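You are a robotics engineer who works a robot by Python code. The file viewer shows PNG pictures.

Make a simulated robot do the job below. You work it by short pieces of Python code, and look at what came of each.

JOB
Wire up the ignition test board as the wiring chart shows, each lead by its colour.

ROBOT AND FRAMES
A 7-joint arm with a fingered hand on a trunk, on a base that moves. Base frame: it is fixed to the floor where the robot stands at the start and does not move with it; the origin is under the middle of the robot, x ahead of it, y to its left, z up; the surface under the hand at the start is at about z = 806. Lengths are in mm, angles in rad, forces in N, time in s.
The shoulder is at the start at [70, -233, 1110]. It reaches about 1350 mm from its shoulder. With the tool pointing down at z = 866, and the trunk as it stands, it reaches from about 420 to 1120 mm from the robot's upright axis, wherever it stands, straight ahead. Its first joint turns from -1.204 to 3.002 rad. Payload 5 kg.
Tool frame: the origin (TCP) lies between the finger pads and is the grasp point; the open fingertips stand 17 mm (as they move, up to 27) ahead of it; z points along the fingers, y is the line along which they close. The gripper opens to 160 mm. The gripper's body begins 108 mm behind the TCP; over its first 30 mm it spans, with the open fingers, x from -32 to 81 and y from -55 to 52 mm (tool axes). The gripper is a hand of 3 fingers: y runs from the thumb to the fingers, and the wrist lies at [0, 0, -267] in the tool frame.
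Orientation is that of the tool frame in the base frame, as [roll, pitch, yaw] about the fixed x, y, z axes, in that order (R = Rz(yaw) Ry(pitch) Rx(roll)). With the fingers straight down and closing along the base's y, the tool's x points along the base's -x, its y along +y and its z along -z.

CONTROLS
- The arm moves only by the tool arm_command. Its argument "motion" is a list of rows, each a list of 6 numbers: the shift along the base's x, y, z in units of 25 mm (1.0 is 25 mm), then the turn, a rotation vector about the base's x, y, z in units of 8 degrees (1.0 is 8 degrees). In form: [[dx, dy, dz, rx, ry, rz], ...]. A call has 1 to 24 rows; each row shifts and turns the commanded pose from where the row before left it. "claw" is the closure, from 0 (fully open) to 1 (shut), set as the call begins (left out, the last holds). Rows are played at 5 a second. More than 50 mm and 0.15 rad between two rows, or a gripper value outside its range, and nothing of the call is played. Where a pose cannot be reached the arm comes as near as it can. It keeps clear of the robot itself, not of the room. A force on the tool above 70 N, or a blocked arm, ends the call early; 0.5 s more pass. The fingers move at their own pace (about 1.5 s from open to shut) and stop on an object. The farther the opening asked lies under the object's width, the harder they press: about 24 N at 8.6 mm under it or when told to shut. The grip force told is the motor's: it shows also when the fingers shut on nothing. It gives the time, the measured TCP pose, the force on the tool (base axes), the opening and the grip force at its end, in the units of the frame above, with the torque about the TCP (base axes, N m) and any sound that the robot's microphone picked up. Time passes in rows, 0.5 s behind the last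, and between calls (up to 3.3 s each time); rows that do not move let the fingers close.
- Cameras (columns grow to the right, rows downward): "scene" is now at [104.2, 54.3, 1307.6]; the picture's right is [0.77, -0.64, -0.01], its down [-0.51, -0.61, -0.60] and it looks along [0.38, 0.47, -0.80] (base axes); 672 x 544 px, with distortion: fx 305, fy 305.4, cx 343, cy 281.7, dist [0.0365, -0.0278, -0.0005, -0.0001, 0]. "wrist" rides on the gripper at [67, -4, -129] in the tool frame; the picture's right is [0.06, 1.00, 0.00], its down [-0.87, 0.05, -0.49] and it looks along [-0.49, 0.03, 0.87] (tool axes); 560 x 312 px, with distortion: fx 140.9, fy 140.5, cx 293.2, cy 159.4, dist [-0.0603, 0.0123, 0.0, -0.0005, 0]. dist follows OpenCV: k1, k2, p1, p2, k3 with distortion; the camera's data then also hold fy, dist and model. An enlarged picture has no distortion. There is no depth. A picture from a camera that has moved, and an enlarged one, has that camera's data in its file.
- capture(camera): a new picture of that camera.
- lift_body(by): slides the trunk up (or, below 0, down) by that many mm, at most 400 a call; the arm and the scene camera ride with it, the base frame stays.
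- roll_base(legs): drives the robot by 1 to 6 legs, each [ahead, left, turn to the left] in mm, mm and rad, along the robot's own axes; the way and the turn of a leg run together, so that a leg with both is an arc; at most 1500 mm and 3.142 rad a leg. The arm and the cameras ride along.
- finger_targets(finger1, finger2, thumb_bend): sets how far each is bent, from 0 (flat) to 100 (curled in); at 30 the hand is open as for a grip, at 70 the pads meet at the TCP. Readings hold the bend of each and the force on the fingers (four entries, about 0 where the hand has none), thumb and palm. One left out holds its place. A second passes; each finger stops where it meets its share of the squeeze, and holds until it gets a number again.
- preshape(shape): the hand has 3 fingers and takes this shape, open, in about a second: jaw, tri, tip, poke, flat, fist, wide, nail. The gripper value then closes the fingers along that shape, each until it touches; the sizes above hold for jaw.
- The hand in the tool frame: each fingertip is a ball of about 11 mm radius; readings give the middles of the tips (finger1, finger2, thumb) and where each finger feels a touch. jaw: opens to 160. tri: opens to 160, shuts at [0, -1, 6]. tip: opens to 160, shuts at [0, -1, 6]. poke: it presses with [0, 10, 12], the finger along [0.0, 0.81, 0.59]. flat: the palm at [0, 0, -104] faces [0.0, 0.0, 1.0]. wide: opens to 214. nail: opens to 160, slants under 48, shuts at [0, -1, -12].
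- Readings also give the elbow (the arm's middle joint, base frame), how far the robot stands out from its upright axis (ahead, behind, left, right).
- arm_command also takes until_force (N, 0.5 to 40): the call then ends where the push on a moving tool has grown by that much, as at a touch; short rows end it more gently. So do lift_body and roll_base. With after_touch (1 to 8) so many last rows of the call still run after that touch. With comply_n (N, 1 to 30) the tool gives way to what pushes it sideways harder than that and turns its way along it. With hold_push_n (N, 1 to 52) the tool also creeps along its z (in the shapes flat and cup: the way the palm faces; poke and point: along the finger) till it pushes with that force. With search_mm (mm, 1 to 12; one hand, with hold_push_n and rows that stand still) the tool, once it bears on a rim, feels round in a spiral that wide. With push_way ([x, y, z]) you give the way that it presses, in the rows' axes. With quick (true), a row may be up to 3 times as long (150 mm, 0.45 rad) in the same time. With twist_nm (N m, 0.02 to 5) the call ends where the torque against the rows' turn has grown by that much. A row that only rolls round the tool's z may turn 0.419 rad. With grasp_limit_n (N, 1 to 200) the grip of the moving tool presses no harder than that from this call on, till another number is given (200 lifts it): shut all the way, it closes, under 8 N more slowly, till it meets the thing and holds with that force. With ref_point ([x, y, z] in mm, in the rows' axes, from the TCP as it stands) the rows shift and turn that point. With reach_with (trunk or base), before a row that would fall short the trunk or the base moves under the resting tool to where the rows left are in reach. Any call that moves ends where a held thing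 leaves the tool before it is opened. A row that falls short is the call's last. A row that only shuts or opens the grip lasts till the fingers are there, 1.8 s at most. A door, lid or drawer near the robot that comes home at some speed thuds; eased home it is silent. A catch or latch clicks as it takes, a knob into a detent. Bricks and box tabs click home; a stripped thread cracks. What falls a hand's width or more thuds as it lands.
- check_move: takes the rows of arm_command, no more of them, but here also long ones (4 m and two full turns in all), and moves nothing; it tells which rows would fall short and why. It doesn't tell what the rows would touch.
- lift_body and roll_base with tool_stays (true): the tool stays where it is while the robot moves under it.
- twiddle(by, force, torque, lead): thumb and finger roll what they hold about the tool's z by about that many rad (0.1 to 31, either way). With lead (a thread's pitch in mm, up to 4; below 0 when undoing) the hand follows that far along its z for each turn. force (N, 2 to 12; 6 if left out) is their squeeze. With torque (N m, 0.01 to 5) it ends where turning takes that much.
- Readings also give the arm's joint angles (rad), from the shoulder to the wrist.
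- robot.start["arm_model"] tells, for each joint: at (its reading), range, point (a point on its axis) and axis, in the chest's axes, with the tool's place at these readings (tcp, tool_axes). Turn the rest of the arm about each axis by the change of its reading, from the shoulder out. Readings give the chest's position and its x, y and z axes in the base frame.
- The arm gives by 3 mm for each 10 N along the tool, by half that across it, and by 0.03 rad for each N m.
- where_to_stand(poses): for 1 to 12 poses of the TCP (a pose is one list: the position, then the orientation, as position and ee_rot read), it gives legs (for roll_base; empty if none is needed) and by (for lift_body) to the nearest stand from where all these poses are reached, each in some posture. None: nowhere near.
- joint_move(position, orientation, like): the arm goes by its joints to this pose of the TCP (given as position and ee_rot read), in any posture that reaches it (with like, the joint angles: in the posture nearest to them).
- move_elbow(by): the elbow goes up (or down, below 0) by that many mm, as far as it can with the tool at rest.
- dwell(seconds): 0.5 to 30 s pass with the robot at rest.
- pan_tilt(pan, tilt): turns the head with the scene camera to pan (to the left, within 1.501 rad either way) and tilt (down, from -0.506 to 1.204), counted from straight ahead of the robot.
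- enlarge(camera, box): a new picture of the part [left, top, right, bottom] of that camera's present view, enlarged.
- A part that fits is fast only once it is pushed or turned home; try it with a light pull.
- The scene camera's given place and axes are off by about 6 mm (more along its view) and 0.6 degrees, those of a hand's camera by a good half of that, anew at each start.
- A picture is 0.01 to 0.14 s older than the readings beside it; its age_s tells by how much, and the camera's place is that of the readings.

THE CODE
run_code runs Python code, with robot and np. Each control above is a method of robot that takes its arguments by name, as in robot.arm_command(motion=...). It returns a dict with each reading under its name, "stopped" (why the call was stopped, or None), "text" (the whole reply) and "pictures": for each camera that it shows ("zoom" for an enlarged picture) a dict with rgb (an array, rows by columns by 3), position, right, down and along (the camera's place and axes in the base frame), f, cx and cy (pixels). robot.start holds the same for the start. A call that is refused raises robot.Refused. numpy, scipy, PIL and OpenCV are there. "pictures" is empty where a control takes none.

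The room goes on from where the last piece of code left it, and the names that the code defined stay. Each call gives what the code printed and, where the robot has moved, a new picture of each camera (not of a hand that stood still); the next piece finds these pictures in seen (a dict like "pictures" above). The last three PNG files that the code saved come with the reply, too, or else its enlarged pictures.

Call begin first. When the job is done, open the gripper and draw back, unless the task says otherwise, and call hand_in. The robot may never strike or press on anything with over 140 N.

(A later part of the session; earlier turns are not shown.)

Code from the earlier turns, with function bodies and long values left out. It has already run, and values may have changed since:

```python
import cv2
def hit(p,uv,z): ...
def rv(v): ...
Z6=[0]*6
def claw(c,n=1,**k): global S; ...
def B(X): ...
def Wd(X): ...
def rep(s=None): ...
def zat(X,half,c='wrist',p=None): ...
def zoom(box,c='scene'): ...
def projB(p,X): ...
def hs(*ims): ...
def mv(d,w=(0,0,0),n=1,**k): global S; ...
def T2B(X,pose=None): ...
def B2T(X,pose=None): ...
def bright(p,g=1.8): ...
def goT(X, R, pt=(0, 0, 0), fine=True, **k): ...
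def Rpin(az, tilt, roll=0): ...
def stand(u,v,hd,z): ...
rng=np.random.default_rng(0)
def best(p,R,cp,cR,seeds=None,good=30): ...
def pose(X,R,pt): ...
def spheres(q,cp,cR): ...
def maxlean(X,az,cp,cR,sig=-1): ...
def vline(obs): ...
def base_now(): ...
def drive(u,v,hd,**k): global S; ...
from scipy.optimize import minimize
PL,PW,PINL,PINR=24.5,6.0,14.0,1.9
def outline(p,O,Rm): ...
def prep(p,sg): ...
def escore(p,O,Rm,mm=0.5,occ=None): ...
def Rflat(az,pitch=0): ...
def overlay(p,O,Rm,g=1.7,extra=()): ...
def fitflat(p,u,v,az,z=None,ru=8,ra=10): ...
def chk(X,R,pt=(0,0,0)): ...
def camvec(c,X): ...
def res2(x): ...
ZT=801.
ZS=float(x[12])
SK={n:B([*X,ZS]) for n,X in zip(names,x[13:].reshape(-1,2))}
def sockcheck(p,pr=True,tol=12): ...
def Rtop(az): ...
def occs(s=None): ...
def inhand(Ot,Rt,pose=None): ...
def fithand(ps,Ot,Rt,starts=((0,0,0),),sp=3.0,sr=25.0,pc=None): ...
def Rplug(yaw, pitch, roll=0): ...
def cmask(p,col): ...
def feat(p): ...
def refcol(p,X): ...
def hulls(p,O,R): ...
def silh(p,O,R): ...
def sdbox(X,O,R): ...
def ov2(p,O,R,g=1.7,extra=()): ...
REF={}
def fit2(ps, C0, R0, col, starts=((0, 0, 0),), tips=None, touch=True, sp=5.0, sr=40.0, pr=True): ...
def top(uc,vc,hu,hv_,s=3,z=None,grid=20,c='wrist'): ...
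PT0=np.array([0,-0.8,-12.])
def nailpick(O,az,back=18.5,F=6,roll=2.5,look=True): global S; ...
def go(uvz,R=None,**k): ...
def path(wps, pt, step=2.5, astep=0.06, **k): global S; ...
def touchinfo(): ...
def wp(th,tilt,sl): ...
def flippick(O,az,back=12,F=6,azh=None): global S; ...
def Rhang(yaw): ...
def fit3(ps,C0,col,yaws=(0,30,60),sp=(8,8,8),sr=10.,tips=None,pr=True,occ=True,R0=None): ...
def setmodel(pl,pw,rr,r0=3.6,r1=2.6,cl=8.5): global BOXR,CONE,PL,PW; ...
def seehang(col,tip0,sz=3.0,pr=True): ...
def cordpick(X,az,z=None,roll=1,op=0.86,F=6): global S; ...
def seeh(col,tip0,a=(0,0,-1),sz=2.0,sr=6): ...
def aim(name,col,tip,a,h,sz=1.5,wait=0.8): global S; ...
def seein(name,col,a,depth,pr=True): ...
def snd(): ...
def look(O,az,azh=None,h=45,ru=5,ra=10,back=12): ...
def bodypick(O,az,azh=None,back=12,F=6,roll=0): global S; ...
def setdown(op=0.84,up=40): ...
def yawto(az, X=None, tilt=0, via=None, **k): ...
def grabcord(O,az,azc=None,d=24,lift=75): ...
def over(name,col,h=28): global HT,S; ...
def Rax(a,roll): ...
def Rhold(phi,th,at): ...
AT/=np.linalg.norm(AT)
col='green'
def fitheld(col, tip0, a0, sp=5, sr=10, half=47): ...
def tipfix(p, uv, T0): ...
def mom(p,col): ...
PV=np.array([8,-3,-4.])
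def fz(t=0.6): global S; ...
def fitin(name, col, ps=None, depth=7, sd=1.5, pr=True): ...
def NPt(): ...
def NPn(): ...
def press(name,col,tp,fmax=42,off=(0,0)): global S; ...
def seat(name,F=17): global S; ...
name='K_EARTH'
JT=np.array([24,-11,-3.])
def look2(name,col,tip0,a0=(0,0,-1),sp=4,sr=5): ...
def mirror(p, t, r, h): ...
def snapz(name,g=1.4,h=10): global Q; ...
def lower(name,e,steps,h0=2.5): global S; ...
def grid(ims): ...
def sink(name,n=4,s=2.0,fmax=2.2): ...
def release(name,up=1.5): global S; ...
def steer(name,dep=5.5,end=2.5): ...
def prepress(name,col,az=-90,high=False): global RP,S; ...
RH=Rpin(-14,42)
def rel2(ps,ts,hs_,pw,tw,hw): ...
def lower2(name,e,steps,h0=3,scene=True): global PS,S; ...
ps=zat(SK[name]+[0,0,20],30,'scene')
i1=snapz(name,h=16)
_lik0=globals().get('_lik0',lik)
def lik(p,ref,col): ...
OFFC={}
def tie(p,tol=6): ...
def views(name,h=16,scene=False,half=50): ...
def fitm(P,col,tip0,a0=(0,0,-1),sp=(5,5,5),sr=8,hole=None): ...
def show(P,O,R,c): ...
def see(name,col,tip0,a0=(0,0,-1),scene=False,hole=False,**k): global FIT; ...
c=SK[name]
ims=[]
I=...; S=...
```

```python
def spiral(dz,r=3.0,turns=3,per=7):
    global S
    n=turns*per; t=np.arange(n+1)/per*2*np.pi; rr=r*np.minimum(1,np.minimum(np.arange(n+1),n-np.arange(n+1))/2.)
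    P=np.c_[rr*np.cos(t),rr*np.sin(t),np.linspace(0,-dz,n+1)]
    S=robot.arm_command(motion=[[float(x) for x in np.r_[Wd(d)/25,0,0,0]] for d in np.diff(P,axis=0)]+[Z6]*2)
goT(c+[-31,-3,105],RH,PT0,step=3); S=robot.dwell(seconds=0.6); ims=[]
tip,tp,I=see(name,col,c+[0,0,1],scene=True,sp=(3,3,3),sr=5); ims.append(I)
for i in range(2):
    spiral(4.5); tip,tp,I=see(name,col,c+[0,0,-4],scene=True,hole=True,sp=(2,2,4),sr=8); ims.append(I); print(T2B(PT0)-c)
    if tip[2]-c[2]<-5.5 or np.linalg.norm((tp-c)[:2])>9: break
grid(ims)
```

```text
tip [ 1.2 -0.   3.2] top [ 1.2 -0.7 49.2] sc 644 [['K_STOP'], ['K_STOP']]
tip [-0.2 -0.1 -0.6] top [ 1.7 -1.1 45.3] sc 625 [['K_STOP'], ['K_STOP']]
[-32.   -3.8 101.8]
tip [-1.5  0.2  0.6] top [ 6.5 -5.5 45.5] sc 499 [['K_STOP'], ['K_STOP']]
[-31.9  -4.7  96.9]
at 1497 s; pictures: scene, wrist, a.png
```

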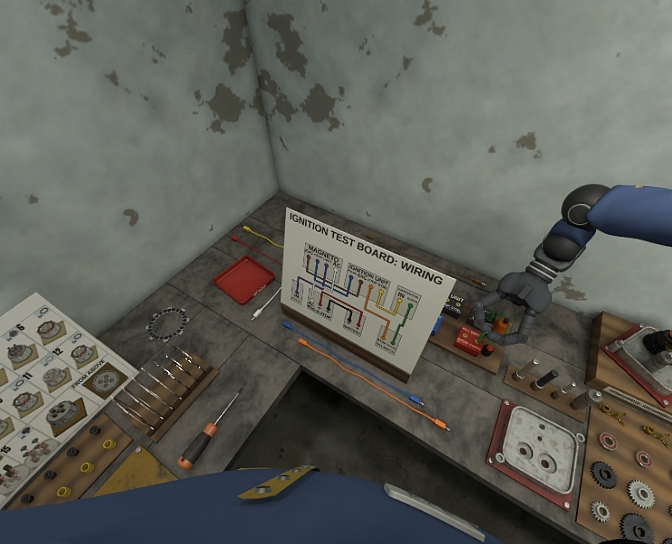

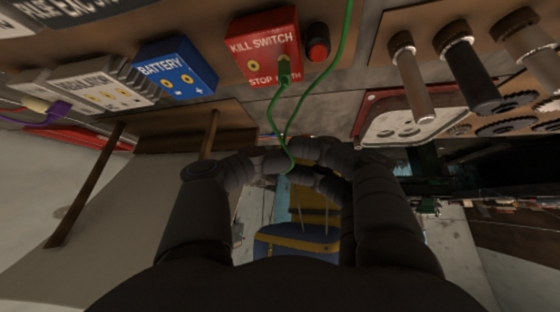

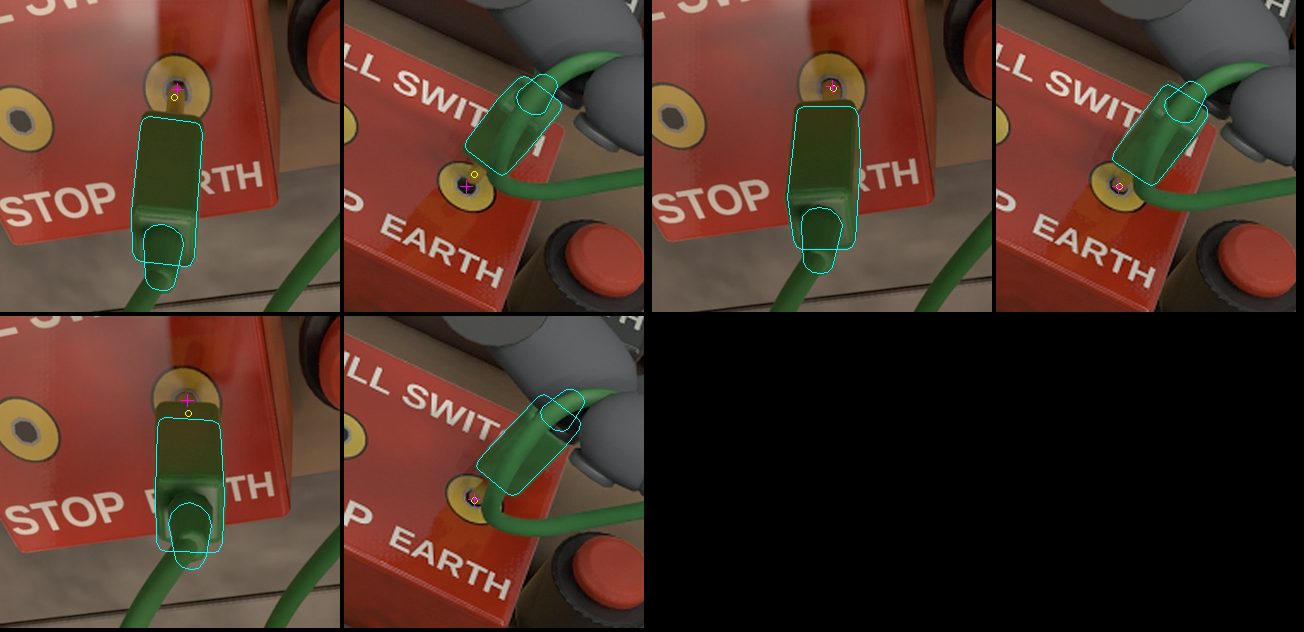

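```python
goT(c+[-38,0.5,97],RH,PT0,step=3); S=robot.dwell(seconds=0.5); ims=[]
for i in range(2):
    spiral(1.0,r=8,turns=2,per=11); tip,tp,I=see(name,col,c+[0,0,-4],scene=True,hole=True,sp=(2,2,4),sr=8); ims.append(I); print(T2B(PT0)-c)
    if tip[2]-c[2]<-5.5 or np.linalg.norm((tp-c)[:2])>9: break
grid(ims)
```

```text
tip [ 0.4 -0.5 -1. ] top [ 1.6  2.3 44.9] sc 529 [['K_STOP'], ['K_STOP']]
[-36.4  -0.   98.9]
tip [-0.  -0.2 -0.9] top [ 2.   1.2 45.1] sc 597 [['K_STOP'], ['K_STOP']]
[-36.   -1.   97.1]
at 1509 s; pictures: scene, wrist, a.png
```

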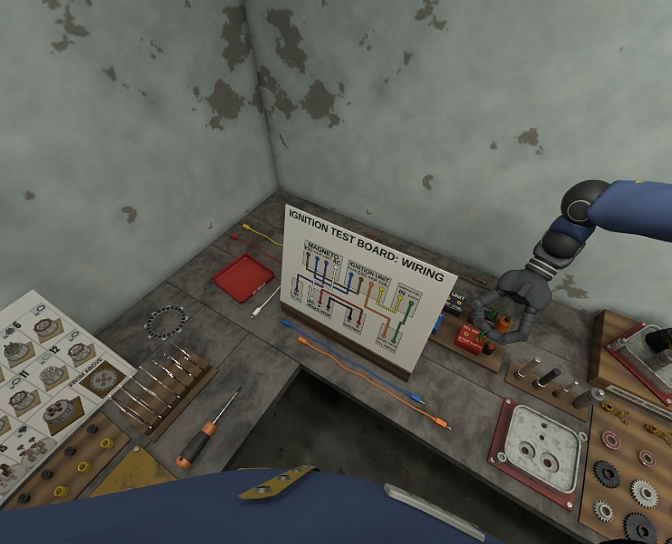

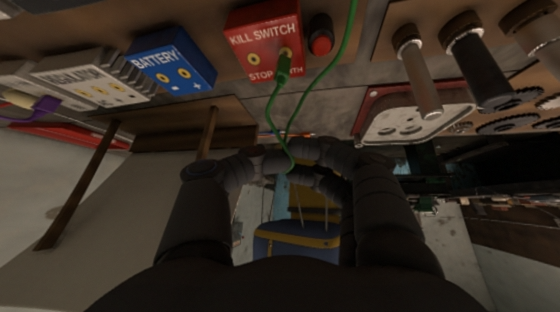

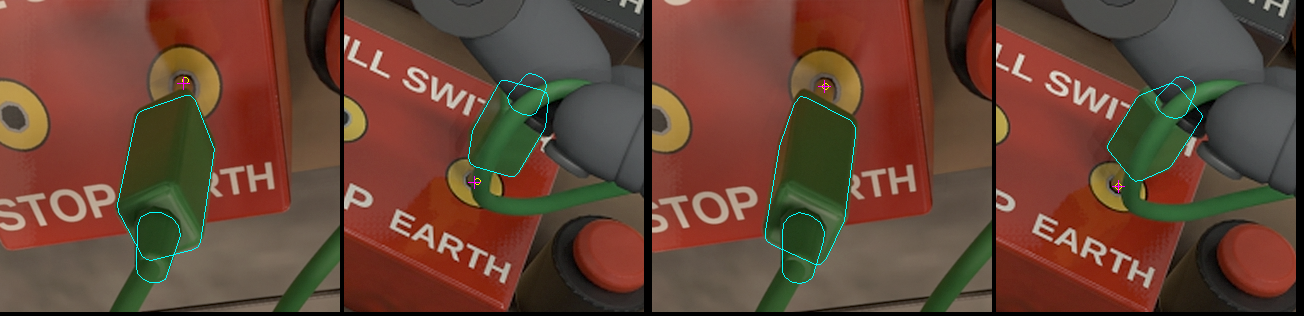

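```python
ims=[]; dep=1
for i in range(7):
    e=(c-tp)[:2]; d=np.clip(e*1.0,-3,3)+[-0.8,0]; mv([d[0],d[1],-3 if np.linalg.norm(e)<5 else 0],n=3); S=robot.dwell(seconds=0.5)
    tip,tp,I=see(name,col,c+[0,0,-dep-0.5],scene=False,hole=True,sp=(2,2,2.5),sr=8); ims.append(I); dep=c[2]-tip[2]; print('   hand',T2B(PT0)-c)
    if dep>5.5 or np.linalg.norm((tp-c)[:2])>10: break
grid(ims[-4:])
```

```text
tip [-0.4 -1.6 -3.9] top [-0.2  1.2 42. ] sc 301 [['K_STOP']]
   hand [-37.9  -1.7  95.9]
tip [-1.2 -1.7 -5.5] top [ 0.6  0.6 40.4] sc 266 [['K_STOP']]
   hand [-38.5  -2.2  91.4]
at 1512 s; pictures: scene, wrist, a.png
```

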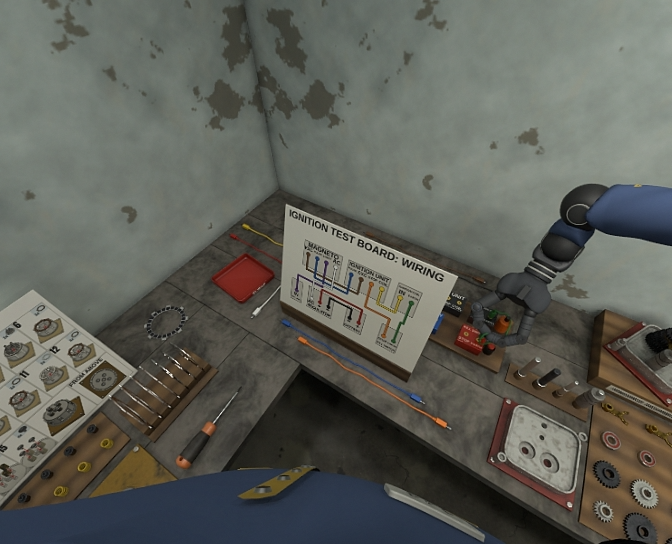

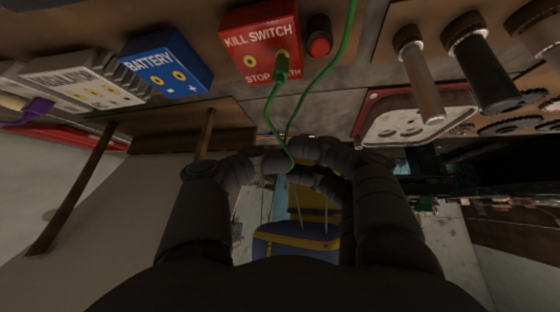

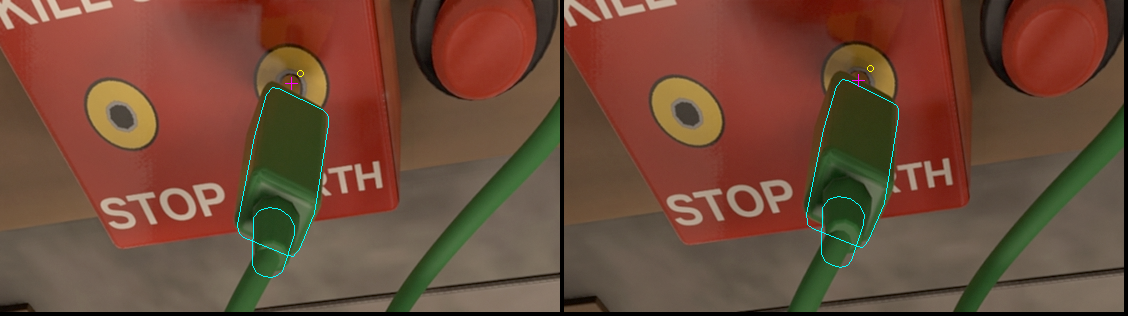

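```python
tip,tp,I=see(name,col,c+[0,0,-4],scene=True,hole=True,sp=(2,2,4),sr=8)
hs(I,bright(zat(c+[0,0,30],45,'scene'),1.3)).save('a.png')
```

```text
tip [-0.3 -0.3 -0.6] top [ 6.5 -2.5 44.8] sc 448 [['K_STOP'], ['K_STOP']]
at 1512 s; pictures: a.png
```

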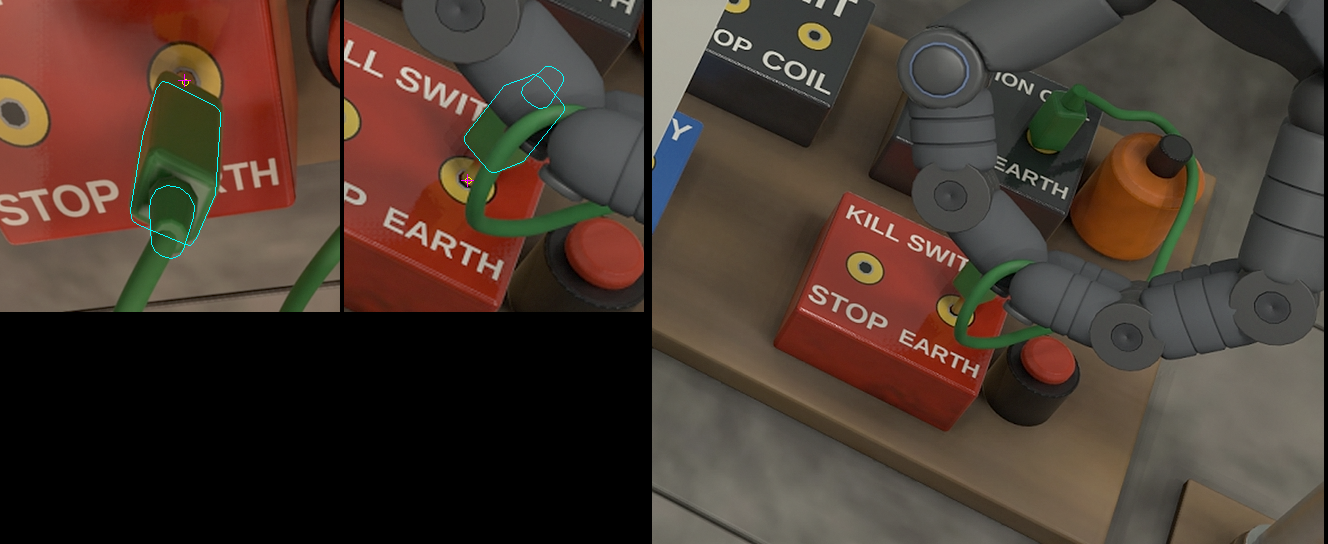

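```python
mv([0,0,40],n=5)
goT([500,80,1110],Rpin(-90,0),PT0,step=14,astep=0.1,fine=False)
goT([360,130,1060],Rpin(-180,0),PT0,step=14,astep=0.1,fine=False)
print(chk([200,130,960],Rpin(-180,0),PT0))
goT([275,130,965],Rpin(-180,0),PT0,step=10,fine=False); rep()
grid([bright(zoom([190,50,390,162],'wrist'),1.4),bright(zoom([190,120,390,232],'wrist'),1.4)])
```

```text
would fall short: row 2, 3, 4 (row 2: joint 4 at its end (1 is at the shoulder); short by 32.0 mm and 0.0 rad; the last pose is in reach with the trunk moved by 100.0 mm; with reach_with the robot looks for a place from which the rows are in reach)
fingertips at the last pose, as now bent (base frame): [[158.0, 169.0, 960.0], [187.0, 174.0, 960.0], [175.0, 155.0, 962.0]]
t 1525.7 uvz [283.2 130.7 959.7] F [ 0.4  0.4 -0.3] w 0.1 g 5.6 stop None q [2.079, 0.641, -2.552, 2.515, -0.846, -0.225, 1.932] elb [ 436.4 -143.6 1601.6] {'chart': (45, 'hand')}
Traceback (most recent call last):
  File "code180", line 5, in <module>
    goT([275,130,965],Rpin(-180,0),PT0,step=10,fine=False); rep()
    ~~~^^^^^^^^^^^^^^^^^^^^^^^^^^^^^^^^^^^^^^^^^^^^^^^^^^^
  File "code22", line 7, in goT
    go(tgt,R,**k)
    ~~^^^^^^^^^^^
  File "code66", line 9, in go
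    if e>7 or a>0.05: rep(); raise Exception(f'fell short {e:.0f} mm {a:.2f} rad')
                             ^^^^^^^^^^^^^^^^^^^^^^^^^^^^^^^^^^^^^^^^^^^^^^^^^^^^^
Exception: fell short 11 mm 0.01 rad
at 1526 s; pictures: scene, wrist
```

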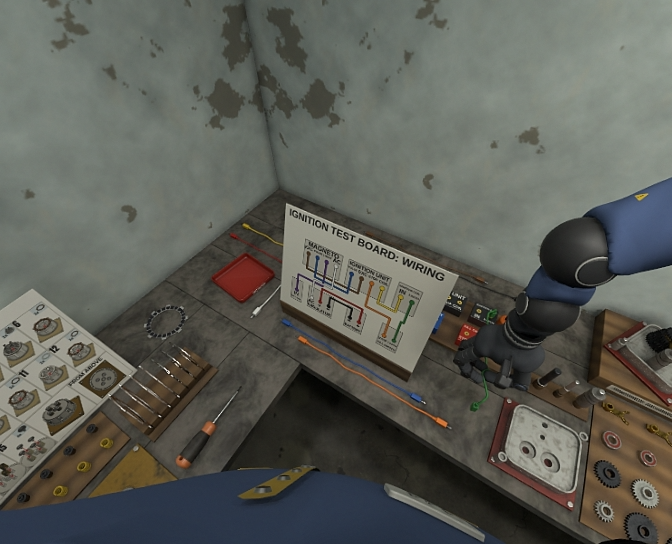

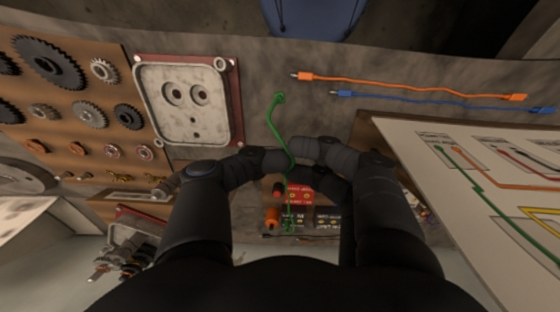

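```python
drive(-340,211,20,tool_stays=True); rep()
S=robot.arm_command(motion=[Z6],grasp_limit_n=2); ims=[]
for i in range(4):
    mv([-16,0,0],n=5,until_force=4); F=fz(); print(T2B(PT0),F,bool(S['stopped']),S['finger forces']); ims.append(bright(zoom([170,75,410,209],'wrist'),1.4))
    if np.linalg.norm(F)>3: break
grid(ims)
```

```text
(array([-349.6,  206.4]), np.float64(19.95748728613369)) None
t 1530.1 uvz [280.7 128.5 960.9] F [0.7 1.1 0.2] w 0.1 g 5.9 stop None q [2.11, 0.721, -2.553, 2.271, -0.867, -0.049, 1.681] elb [ 287.7 -188.6 1603.4] {'chart': (49, 'hand')}
[264.9 128.3 972.7] [ 0.2 -0.1 -0.7] False [0.1, 0.1, 0.0, 0.0, 0.0, 0.0]
[252.8 126.7 973. ] [ 3.4 -0.  -1.4] False [0.0, 0.1, 0.0, 0.0, 0.0, 0.0]
at 1536 s; pictures: scene, wrist, a.png
```

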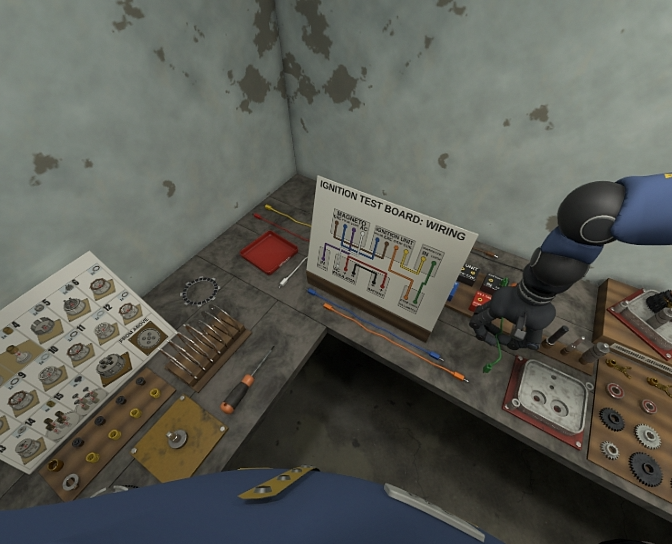

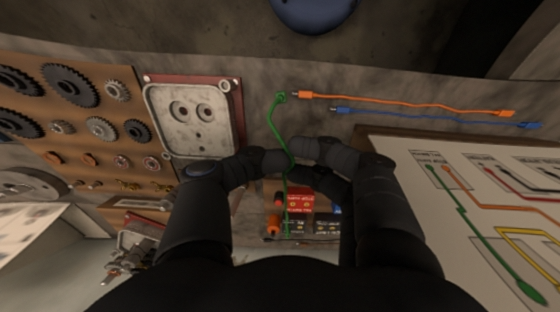

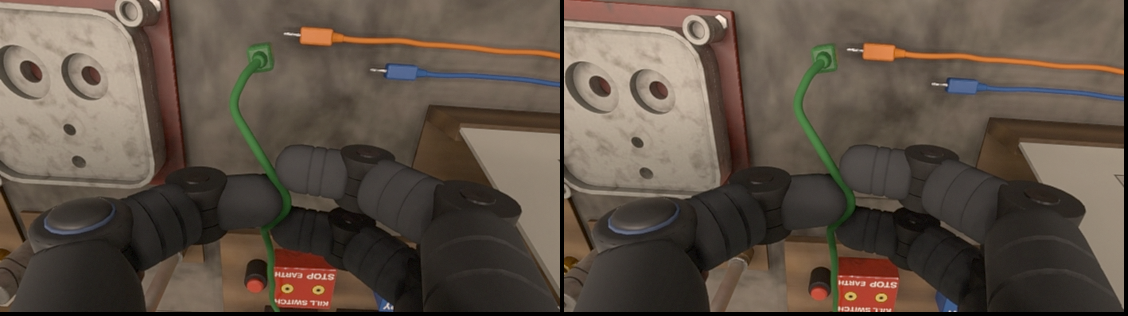

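```python
goT([250,100,908],Rpin(-180,0),PT0,step=6); claw(0.978,3); print(S['width'],S['fingertips']); ims=[bright(zoom([170,75,410,209],'wrist'),1.4)]
for i in range(3):
    mv([-15,-2,0],n=5,until_force=4); F=fz(); print(T2B(PT0),F,bool(S['stopped'])); ims.append(bright(zoom([170,75,410,209],'wrist'),1.4))
    if np.linalg.norm(F)>3: break
grid(ims)
```

```text
3.4 [[15.1, 12.8, -11.0], [-14.8, 13.0, -11.0], [0.1, -14.3, -13.2]]
[234.3  98.6 908.8] [ 0.8  0.2 -0.6] False
[219.1  95.9 908.8] [ 0.2 -0.2 -0.1] False
[205.1  95.1 909.3] [-0.2  0.3 -0.3] False
at 1546 s; pictures: scene, wrist, a.png
```

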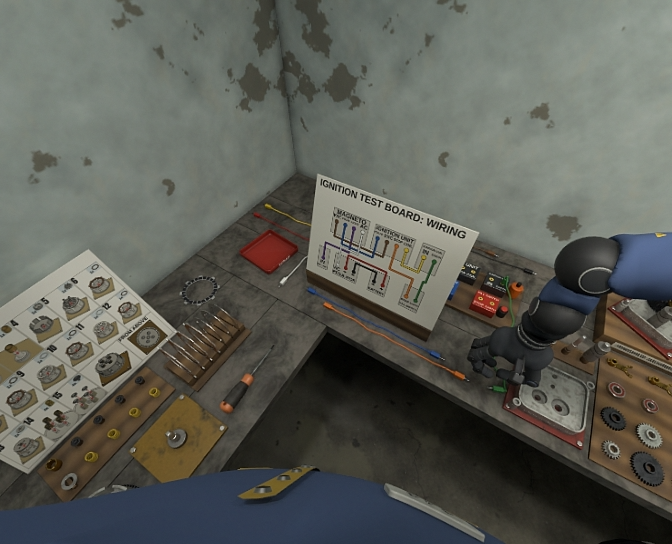

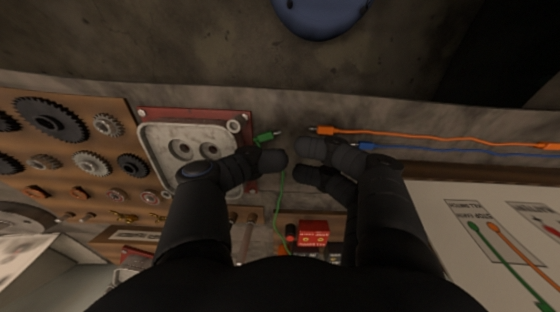

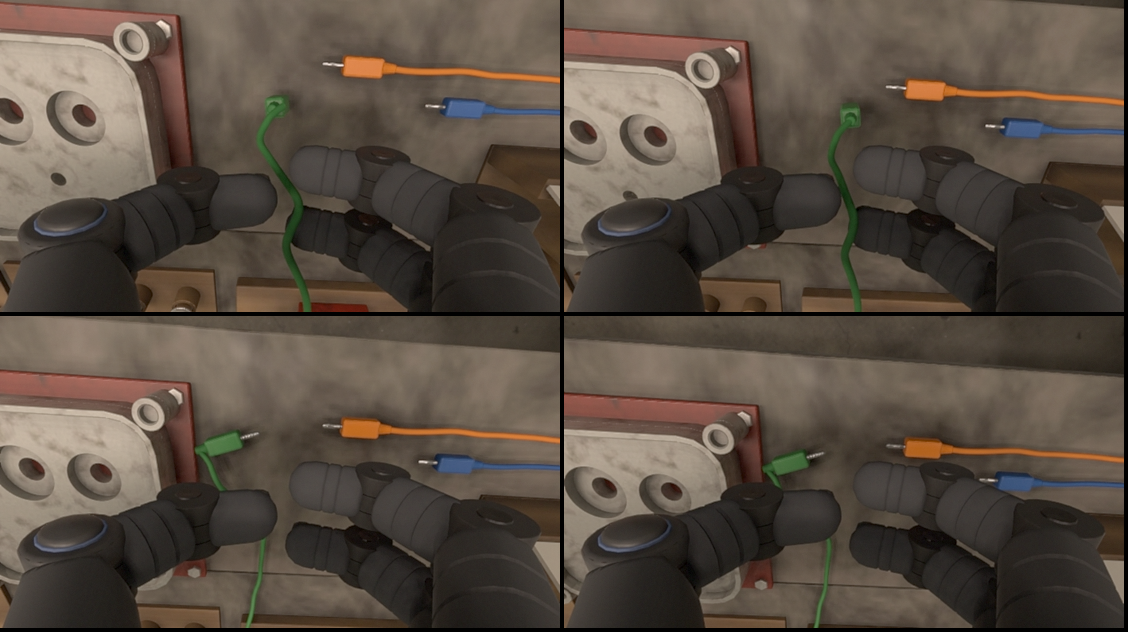

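```python
S=robot.arm_command(motion=[Z6],grasp_limit_n=6); claw(0.5,3)
goT([320,95,960],Rpin(-180,0),PT0,step=14)
I,p=top(300,80,140,80,s=3.5,z=ZT+4,grid=20); I.save('a.png'); rep()
```

```text
t 1551.4 uvz [319.8  96.2 947. ] F [ 0.   0.6 -0.2] w 79.3 g 0.1 stop None q [1.808, 0.976, -2.119, 2.176, -1.211, -0.086, 1.497] elb [ 268.7 -291.9 1469. ] {'chart': (81, 'hand'), 'shafts': (99, 'hand')}
at 1551 s; pictures: scene, wrist, a.png
```

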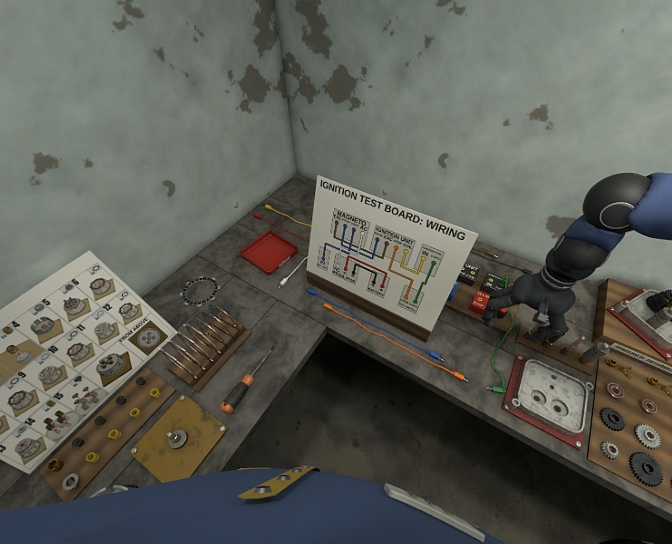

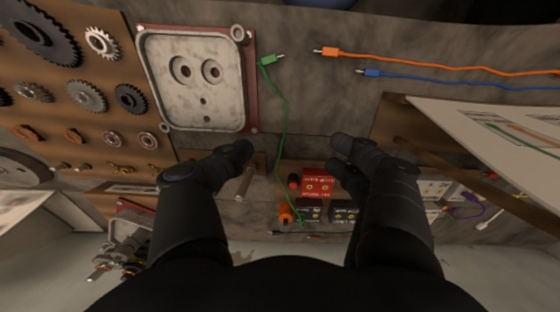

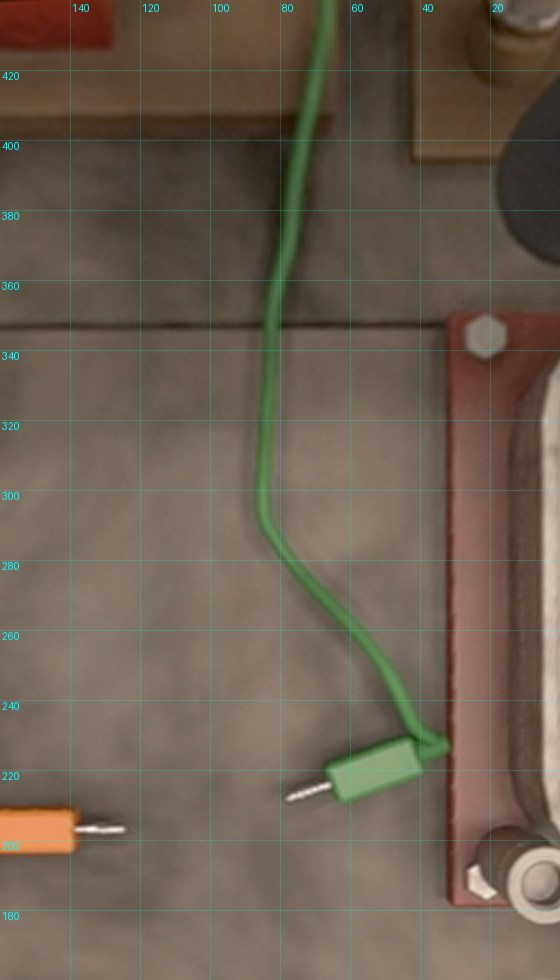

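```python
cordpick([315,86],-180,ZT,op=0.88); mv([0,0,14],n=3)
goT([368,185,828],Rpin(-140,0),PT0,step=6,astep=0.05,fine=False)
mv([0,0,-19],n=10,until_force=2); claw(0.85,3); claw(0.65,3); mv([0,0,25],n=4); mv([0,-10,60],n=5)
goT([345,120,930],Rpin(-150,0),PT0,step=14)
I,p=top(320,130,90,90,s=3.5,z=ZT+4,grid=20); I.save('a.png'); rep()
```

```text
down 2.4
shut 0.0 [[14.9, 6.0, -11.9], [-14.9, 5.4, -12.1], [-0.2, -10.2, -12.0]] None [0.0, 0.0, 0.0, 0.0, 0.0, 0.0]
t 1577.9 uvz [344.4 118.4 917.4] F [ 0.4 -0.2 -0.6] w 55.6 g 0.0 stop None q [1.744, 0.929, -2.073, 2.101, -1.208, -0.099, 0.953] elb [ 284.7 -271.3 1433.9] {'chart': (65, 'hand'), 'shafts': (53, 'hand')}
at 1578 s; pictures: scene, wrist, a.png
```

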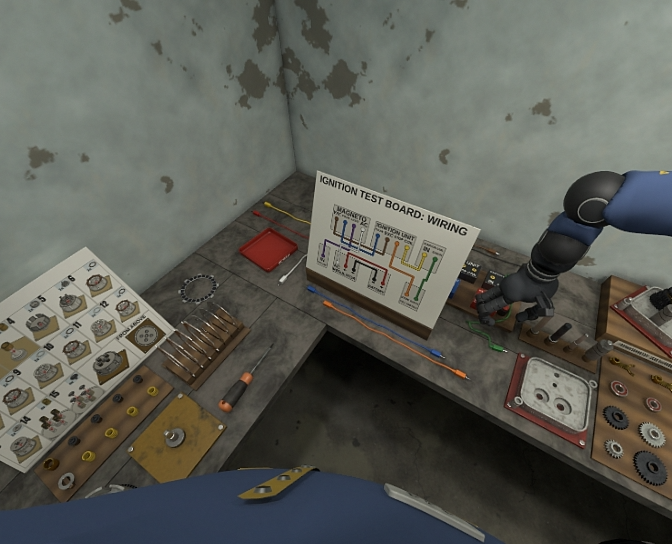

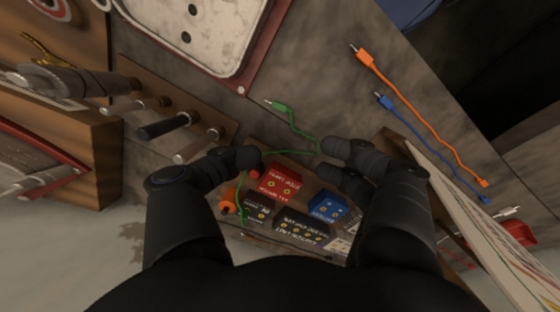

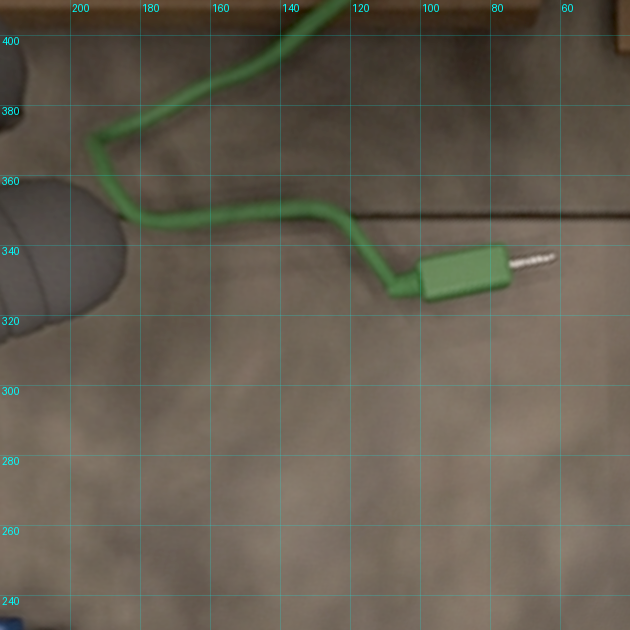

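```python
claw(0.84,2); goT([340,100,920],Rpin(-85,0),PT0,step=14,astep=0.1,fine=False)
O,az=look(np.array([334,75,ZT+6.]),-80,-80); i1=IMP
bodypick(O,az)
goT([270,95,830],Rpin(-150,0),PT0,step=8,astep=0.1,fine=False); goT([228,88,826],Rpin(-172,0),PT0,step=8,astep=0.1); setdown()
goT([280,95,880],Rpin(-175,0),PT0,step=12)
I,p=top(280,100,80,60,s=4,z=ZT+4,grid=10); hs(i1,I).save('a.png')
```

```text
plug [332.4  73.7 807. ] -79.4 51
down [ 0.1 -0.7 -0.4] True
shut 9.1 [2.6, 2.5, 0.0, 0.0, 5.1, 0.0]
up 9.0 None
at 1604 s; pictures: scene, wrist, a.png
```

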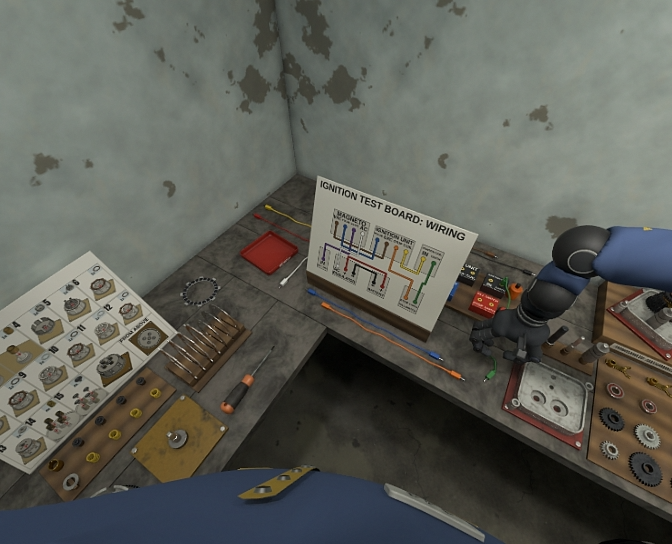

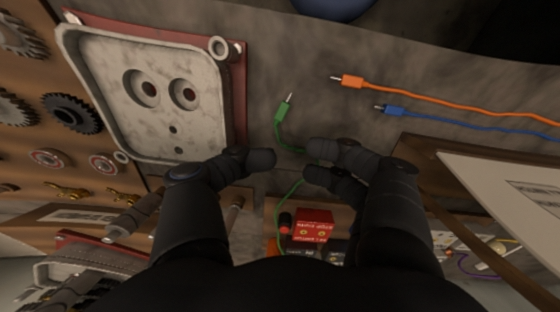

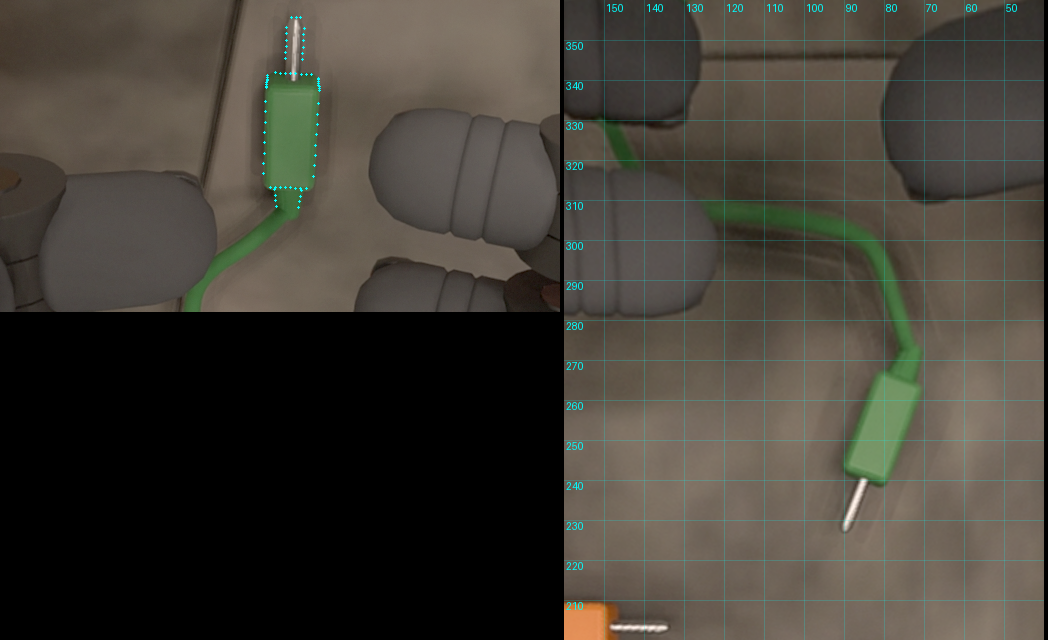

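```python
cordpick([298,86],-132,ZT,op=0.84); mv([10,0,60],n=8); mv([50,10,70],n=6)
i0=bright(zoom([225,85,345,185],'wrist'),1.4)
RH=Rhold(-150,62,AT)
goT([430,125,980],Rhold(-140,40,AT),JT,step=12,astep=0.08,fine=False)
goT(SK[name]+[0,0,46+25],RH,JT,step=10,astep=0.08); S=robot.dwell(seconds=1.5); rep()
p=zat(SK[name]+[0,0,32],70,'wrist'); grid([i0,bright(p,1.4)])
```

```text
down 2.5
shut 0.2 [[15.0, 6.2, -11.0], [-15.1, 6.5, -11.9], [-0.4, -11.5, -12.8]] None [0.0, 0.0, 0.0, 0.0, 0.1, 0.1]
t 1622.4 uvz [460.3 148.3 941.4] F [ 0.7  0.1 -0.1] w 0.2 g 6.4 stop None q [1.147, 1.244, -1.902, 2.19, 0.365, -0.77, 0.206] elb [ 154.  -413.6 1303.6] {'chart': (101, 'hand'), 'shafts': (37, 'hand')}
at 1622 s; pictures: scene, wrist, a.png
```

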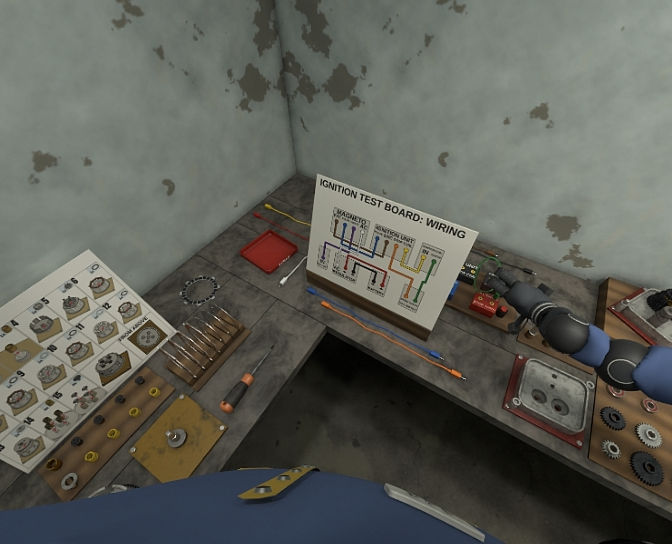

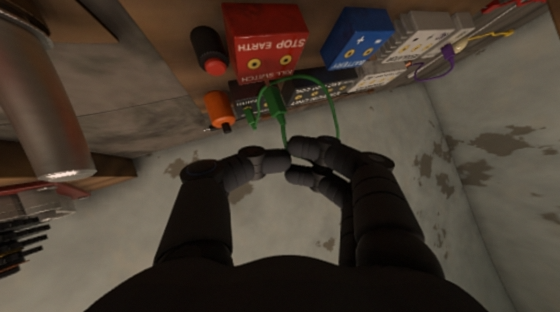

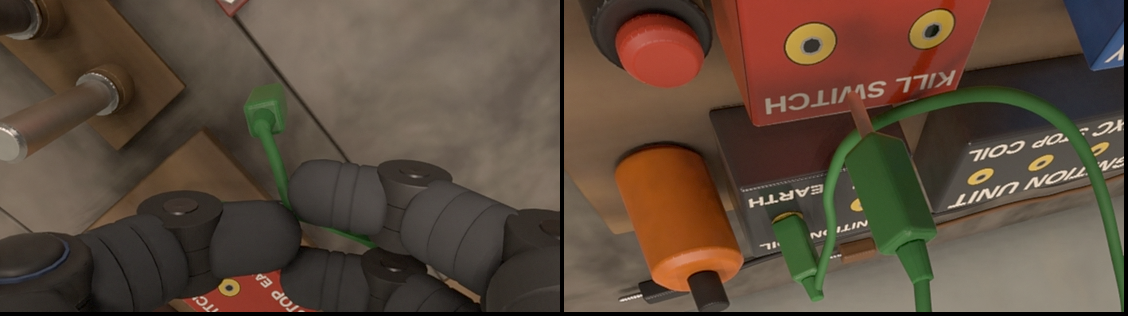

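```python
TIP=tipfix(p,(286,94),B2T(T2B(PV)+[-3,5,-73])); print(TIP,T2B(TIP)-c)
tip,tp,i1=see(name,col,T2B(TIP),sp=(4,4,3),sr=4)
goT(c+[0,0,7],RH,TIP,step=5); S=robot.dwell(seconds=2)
tip,tp,i2=see(name,col,c+[0,0,7],sp=(4,4,3),sr=4)
grid([i2,snapz(name)])
```

```text
[ 69.2 -30.1  29.7] [ 1.   6.9 12.9]
tip [-11.4   1.9  21.9] top [-9.4  2.9 67.8] sc 462 [['I_COIL', 'K_EARTH']]
tip [-15.4  -4.6  15.7] top [-13.6  -3.5  61.7] sc 493 [['I_COIL', 'I_STOP', 'K_EARTH', 'K_STOP']]
at 1626 s; pictures: scene, wrist, a.png
```

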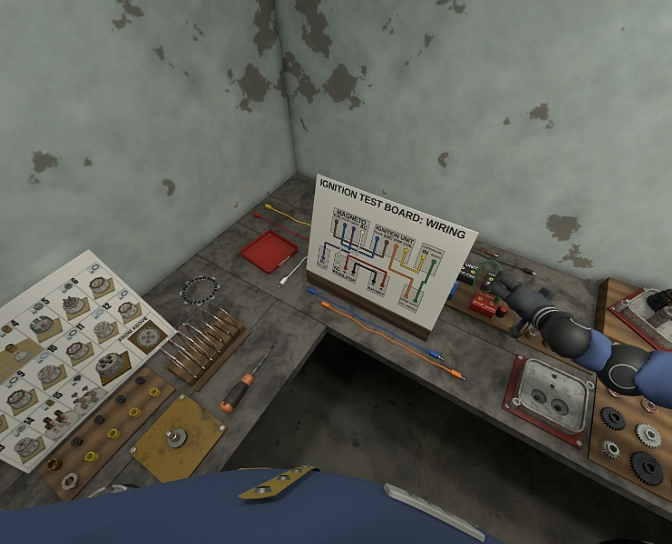

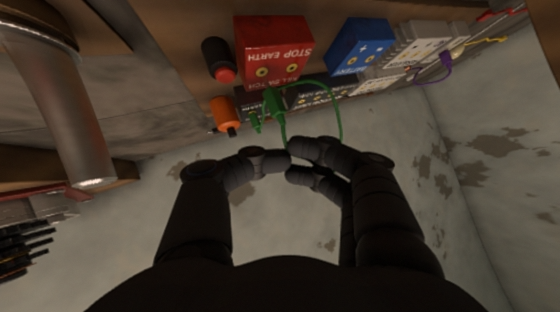

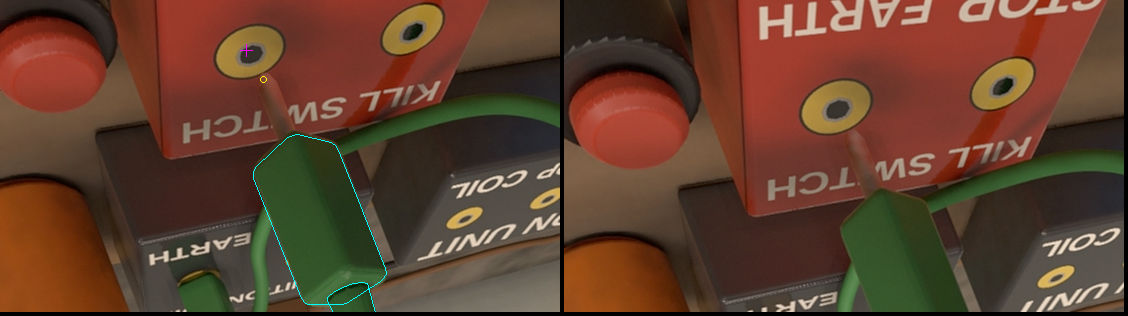

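```python
mv(c+[0,0,7]-tip,n=5); S=robot.dwell(seconds=2)
tip,tp,i2=see(name,col,c+[0,0,7],sp=(4,4,3),sr=4)
grid([i2,snapz(name,1.7)])
```

```text
tip [-1.1 -1.8  9. ] top [-0.9 -0.4 55. ] sc 382 [['I_COIL', 'K_EARTH', 'K_STOP']]
at 1630 s; pictures: scene, wrist, a.png
```

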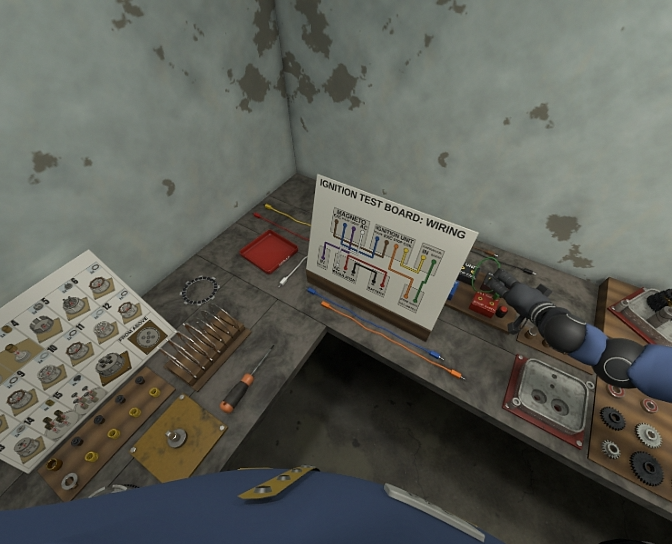

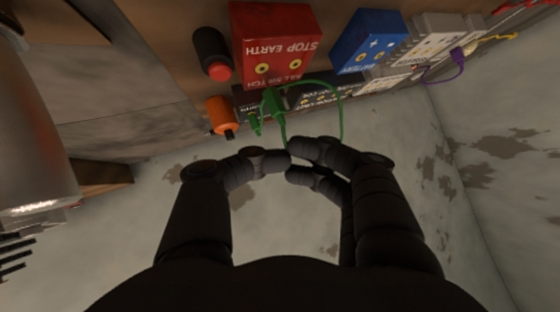

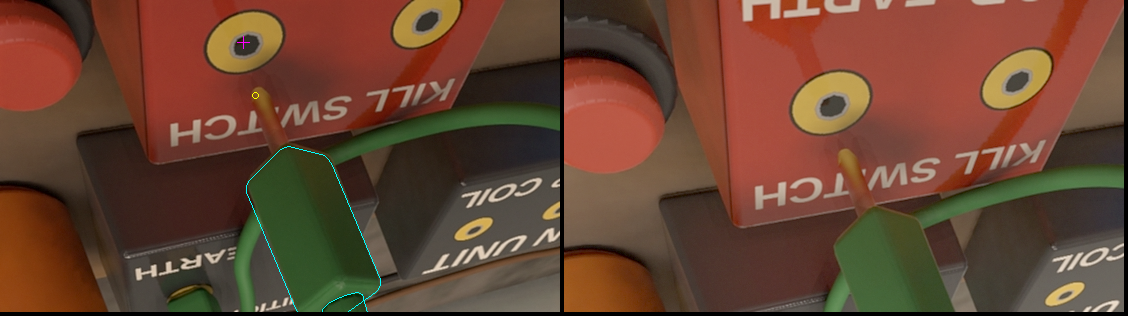

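```python
e=mirror(Q,(280,151),(242,52),(268,105)); e=(e+(tip-c))/2; lower(name,e,[3,2.5,2.5],h0=2.5)
```

```text
tip-hole [-1.  -1.3  8.6] tool [ 68.7 -26.3  10.5]
[17.2  4.1 63.6] [ 0.1  0.2 -0.3]
[19.   3.5 61.5] [ 0.1 -0.1  0.1]
[18.8  4.1 59.6] [ 0.1 -0.  -0. ]
at 1635 s; pictures: scene, wrist, a.png
```

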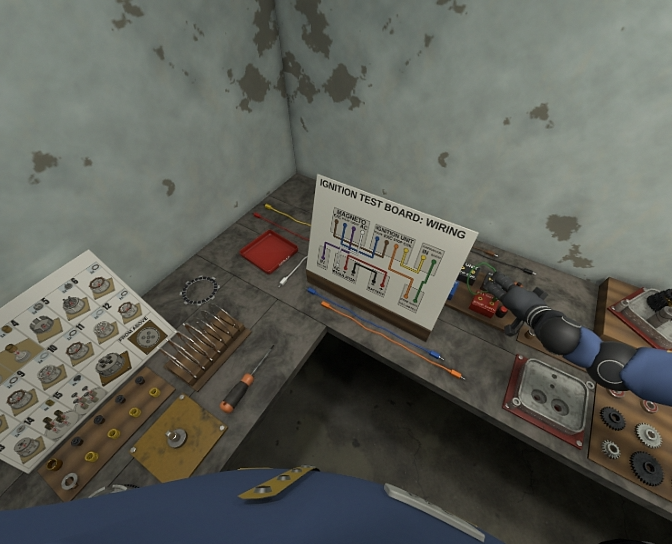

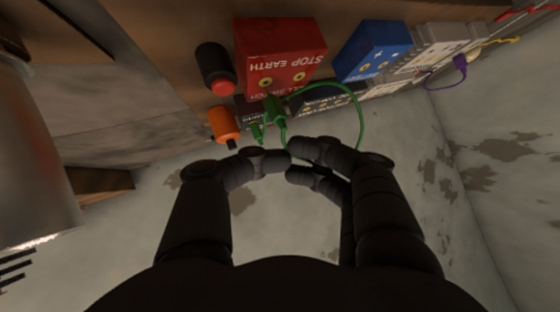

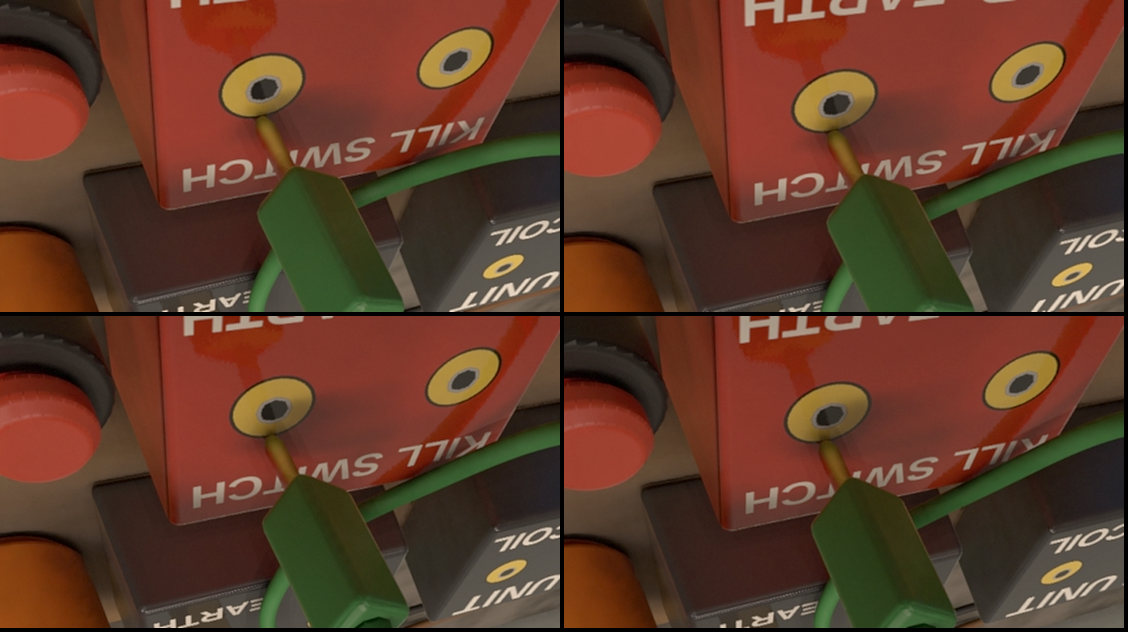

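```python
e=B(hit(Q,(262,127),ZS+0.5))-B(hit(Q,(264,98),ZS)); print(e)
mv([0,0,10],n=3); S=robot.dwell(seconds=0.5)
e[2]=2.0; lower(name,e,[2,2,2],h0=2.0)
```

```text
[6.4 0.2 0.5]
[12.2  3.  65.8] [-0.  -0.1 -0.3]
[12.2  2.  64.5] [-0.1  0.3  0.2]
[12.7  3.2 62.9] [-0.4 -0.  -0.2]
at 1644 s; pictures: scene, wrist, a.png
```

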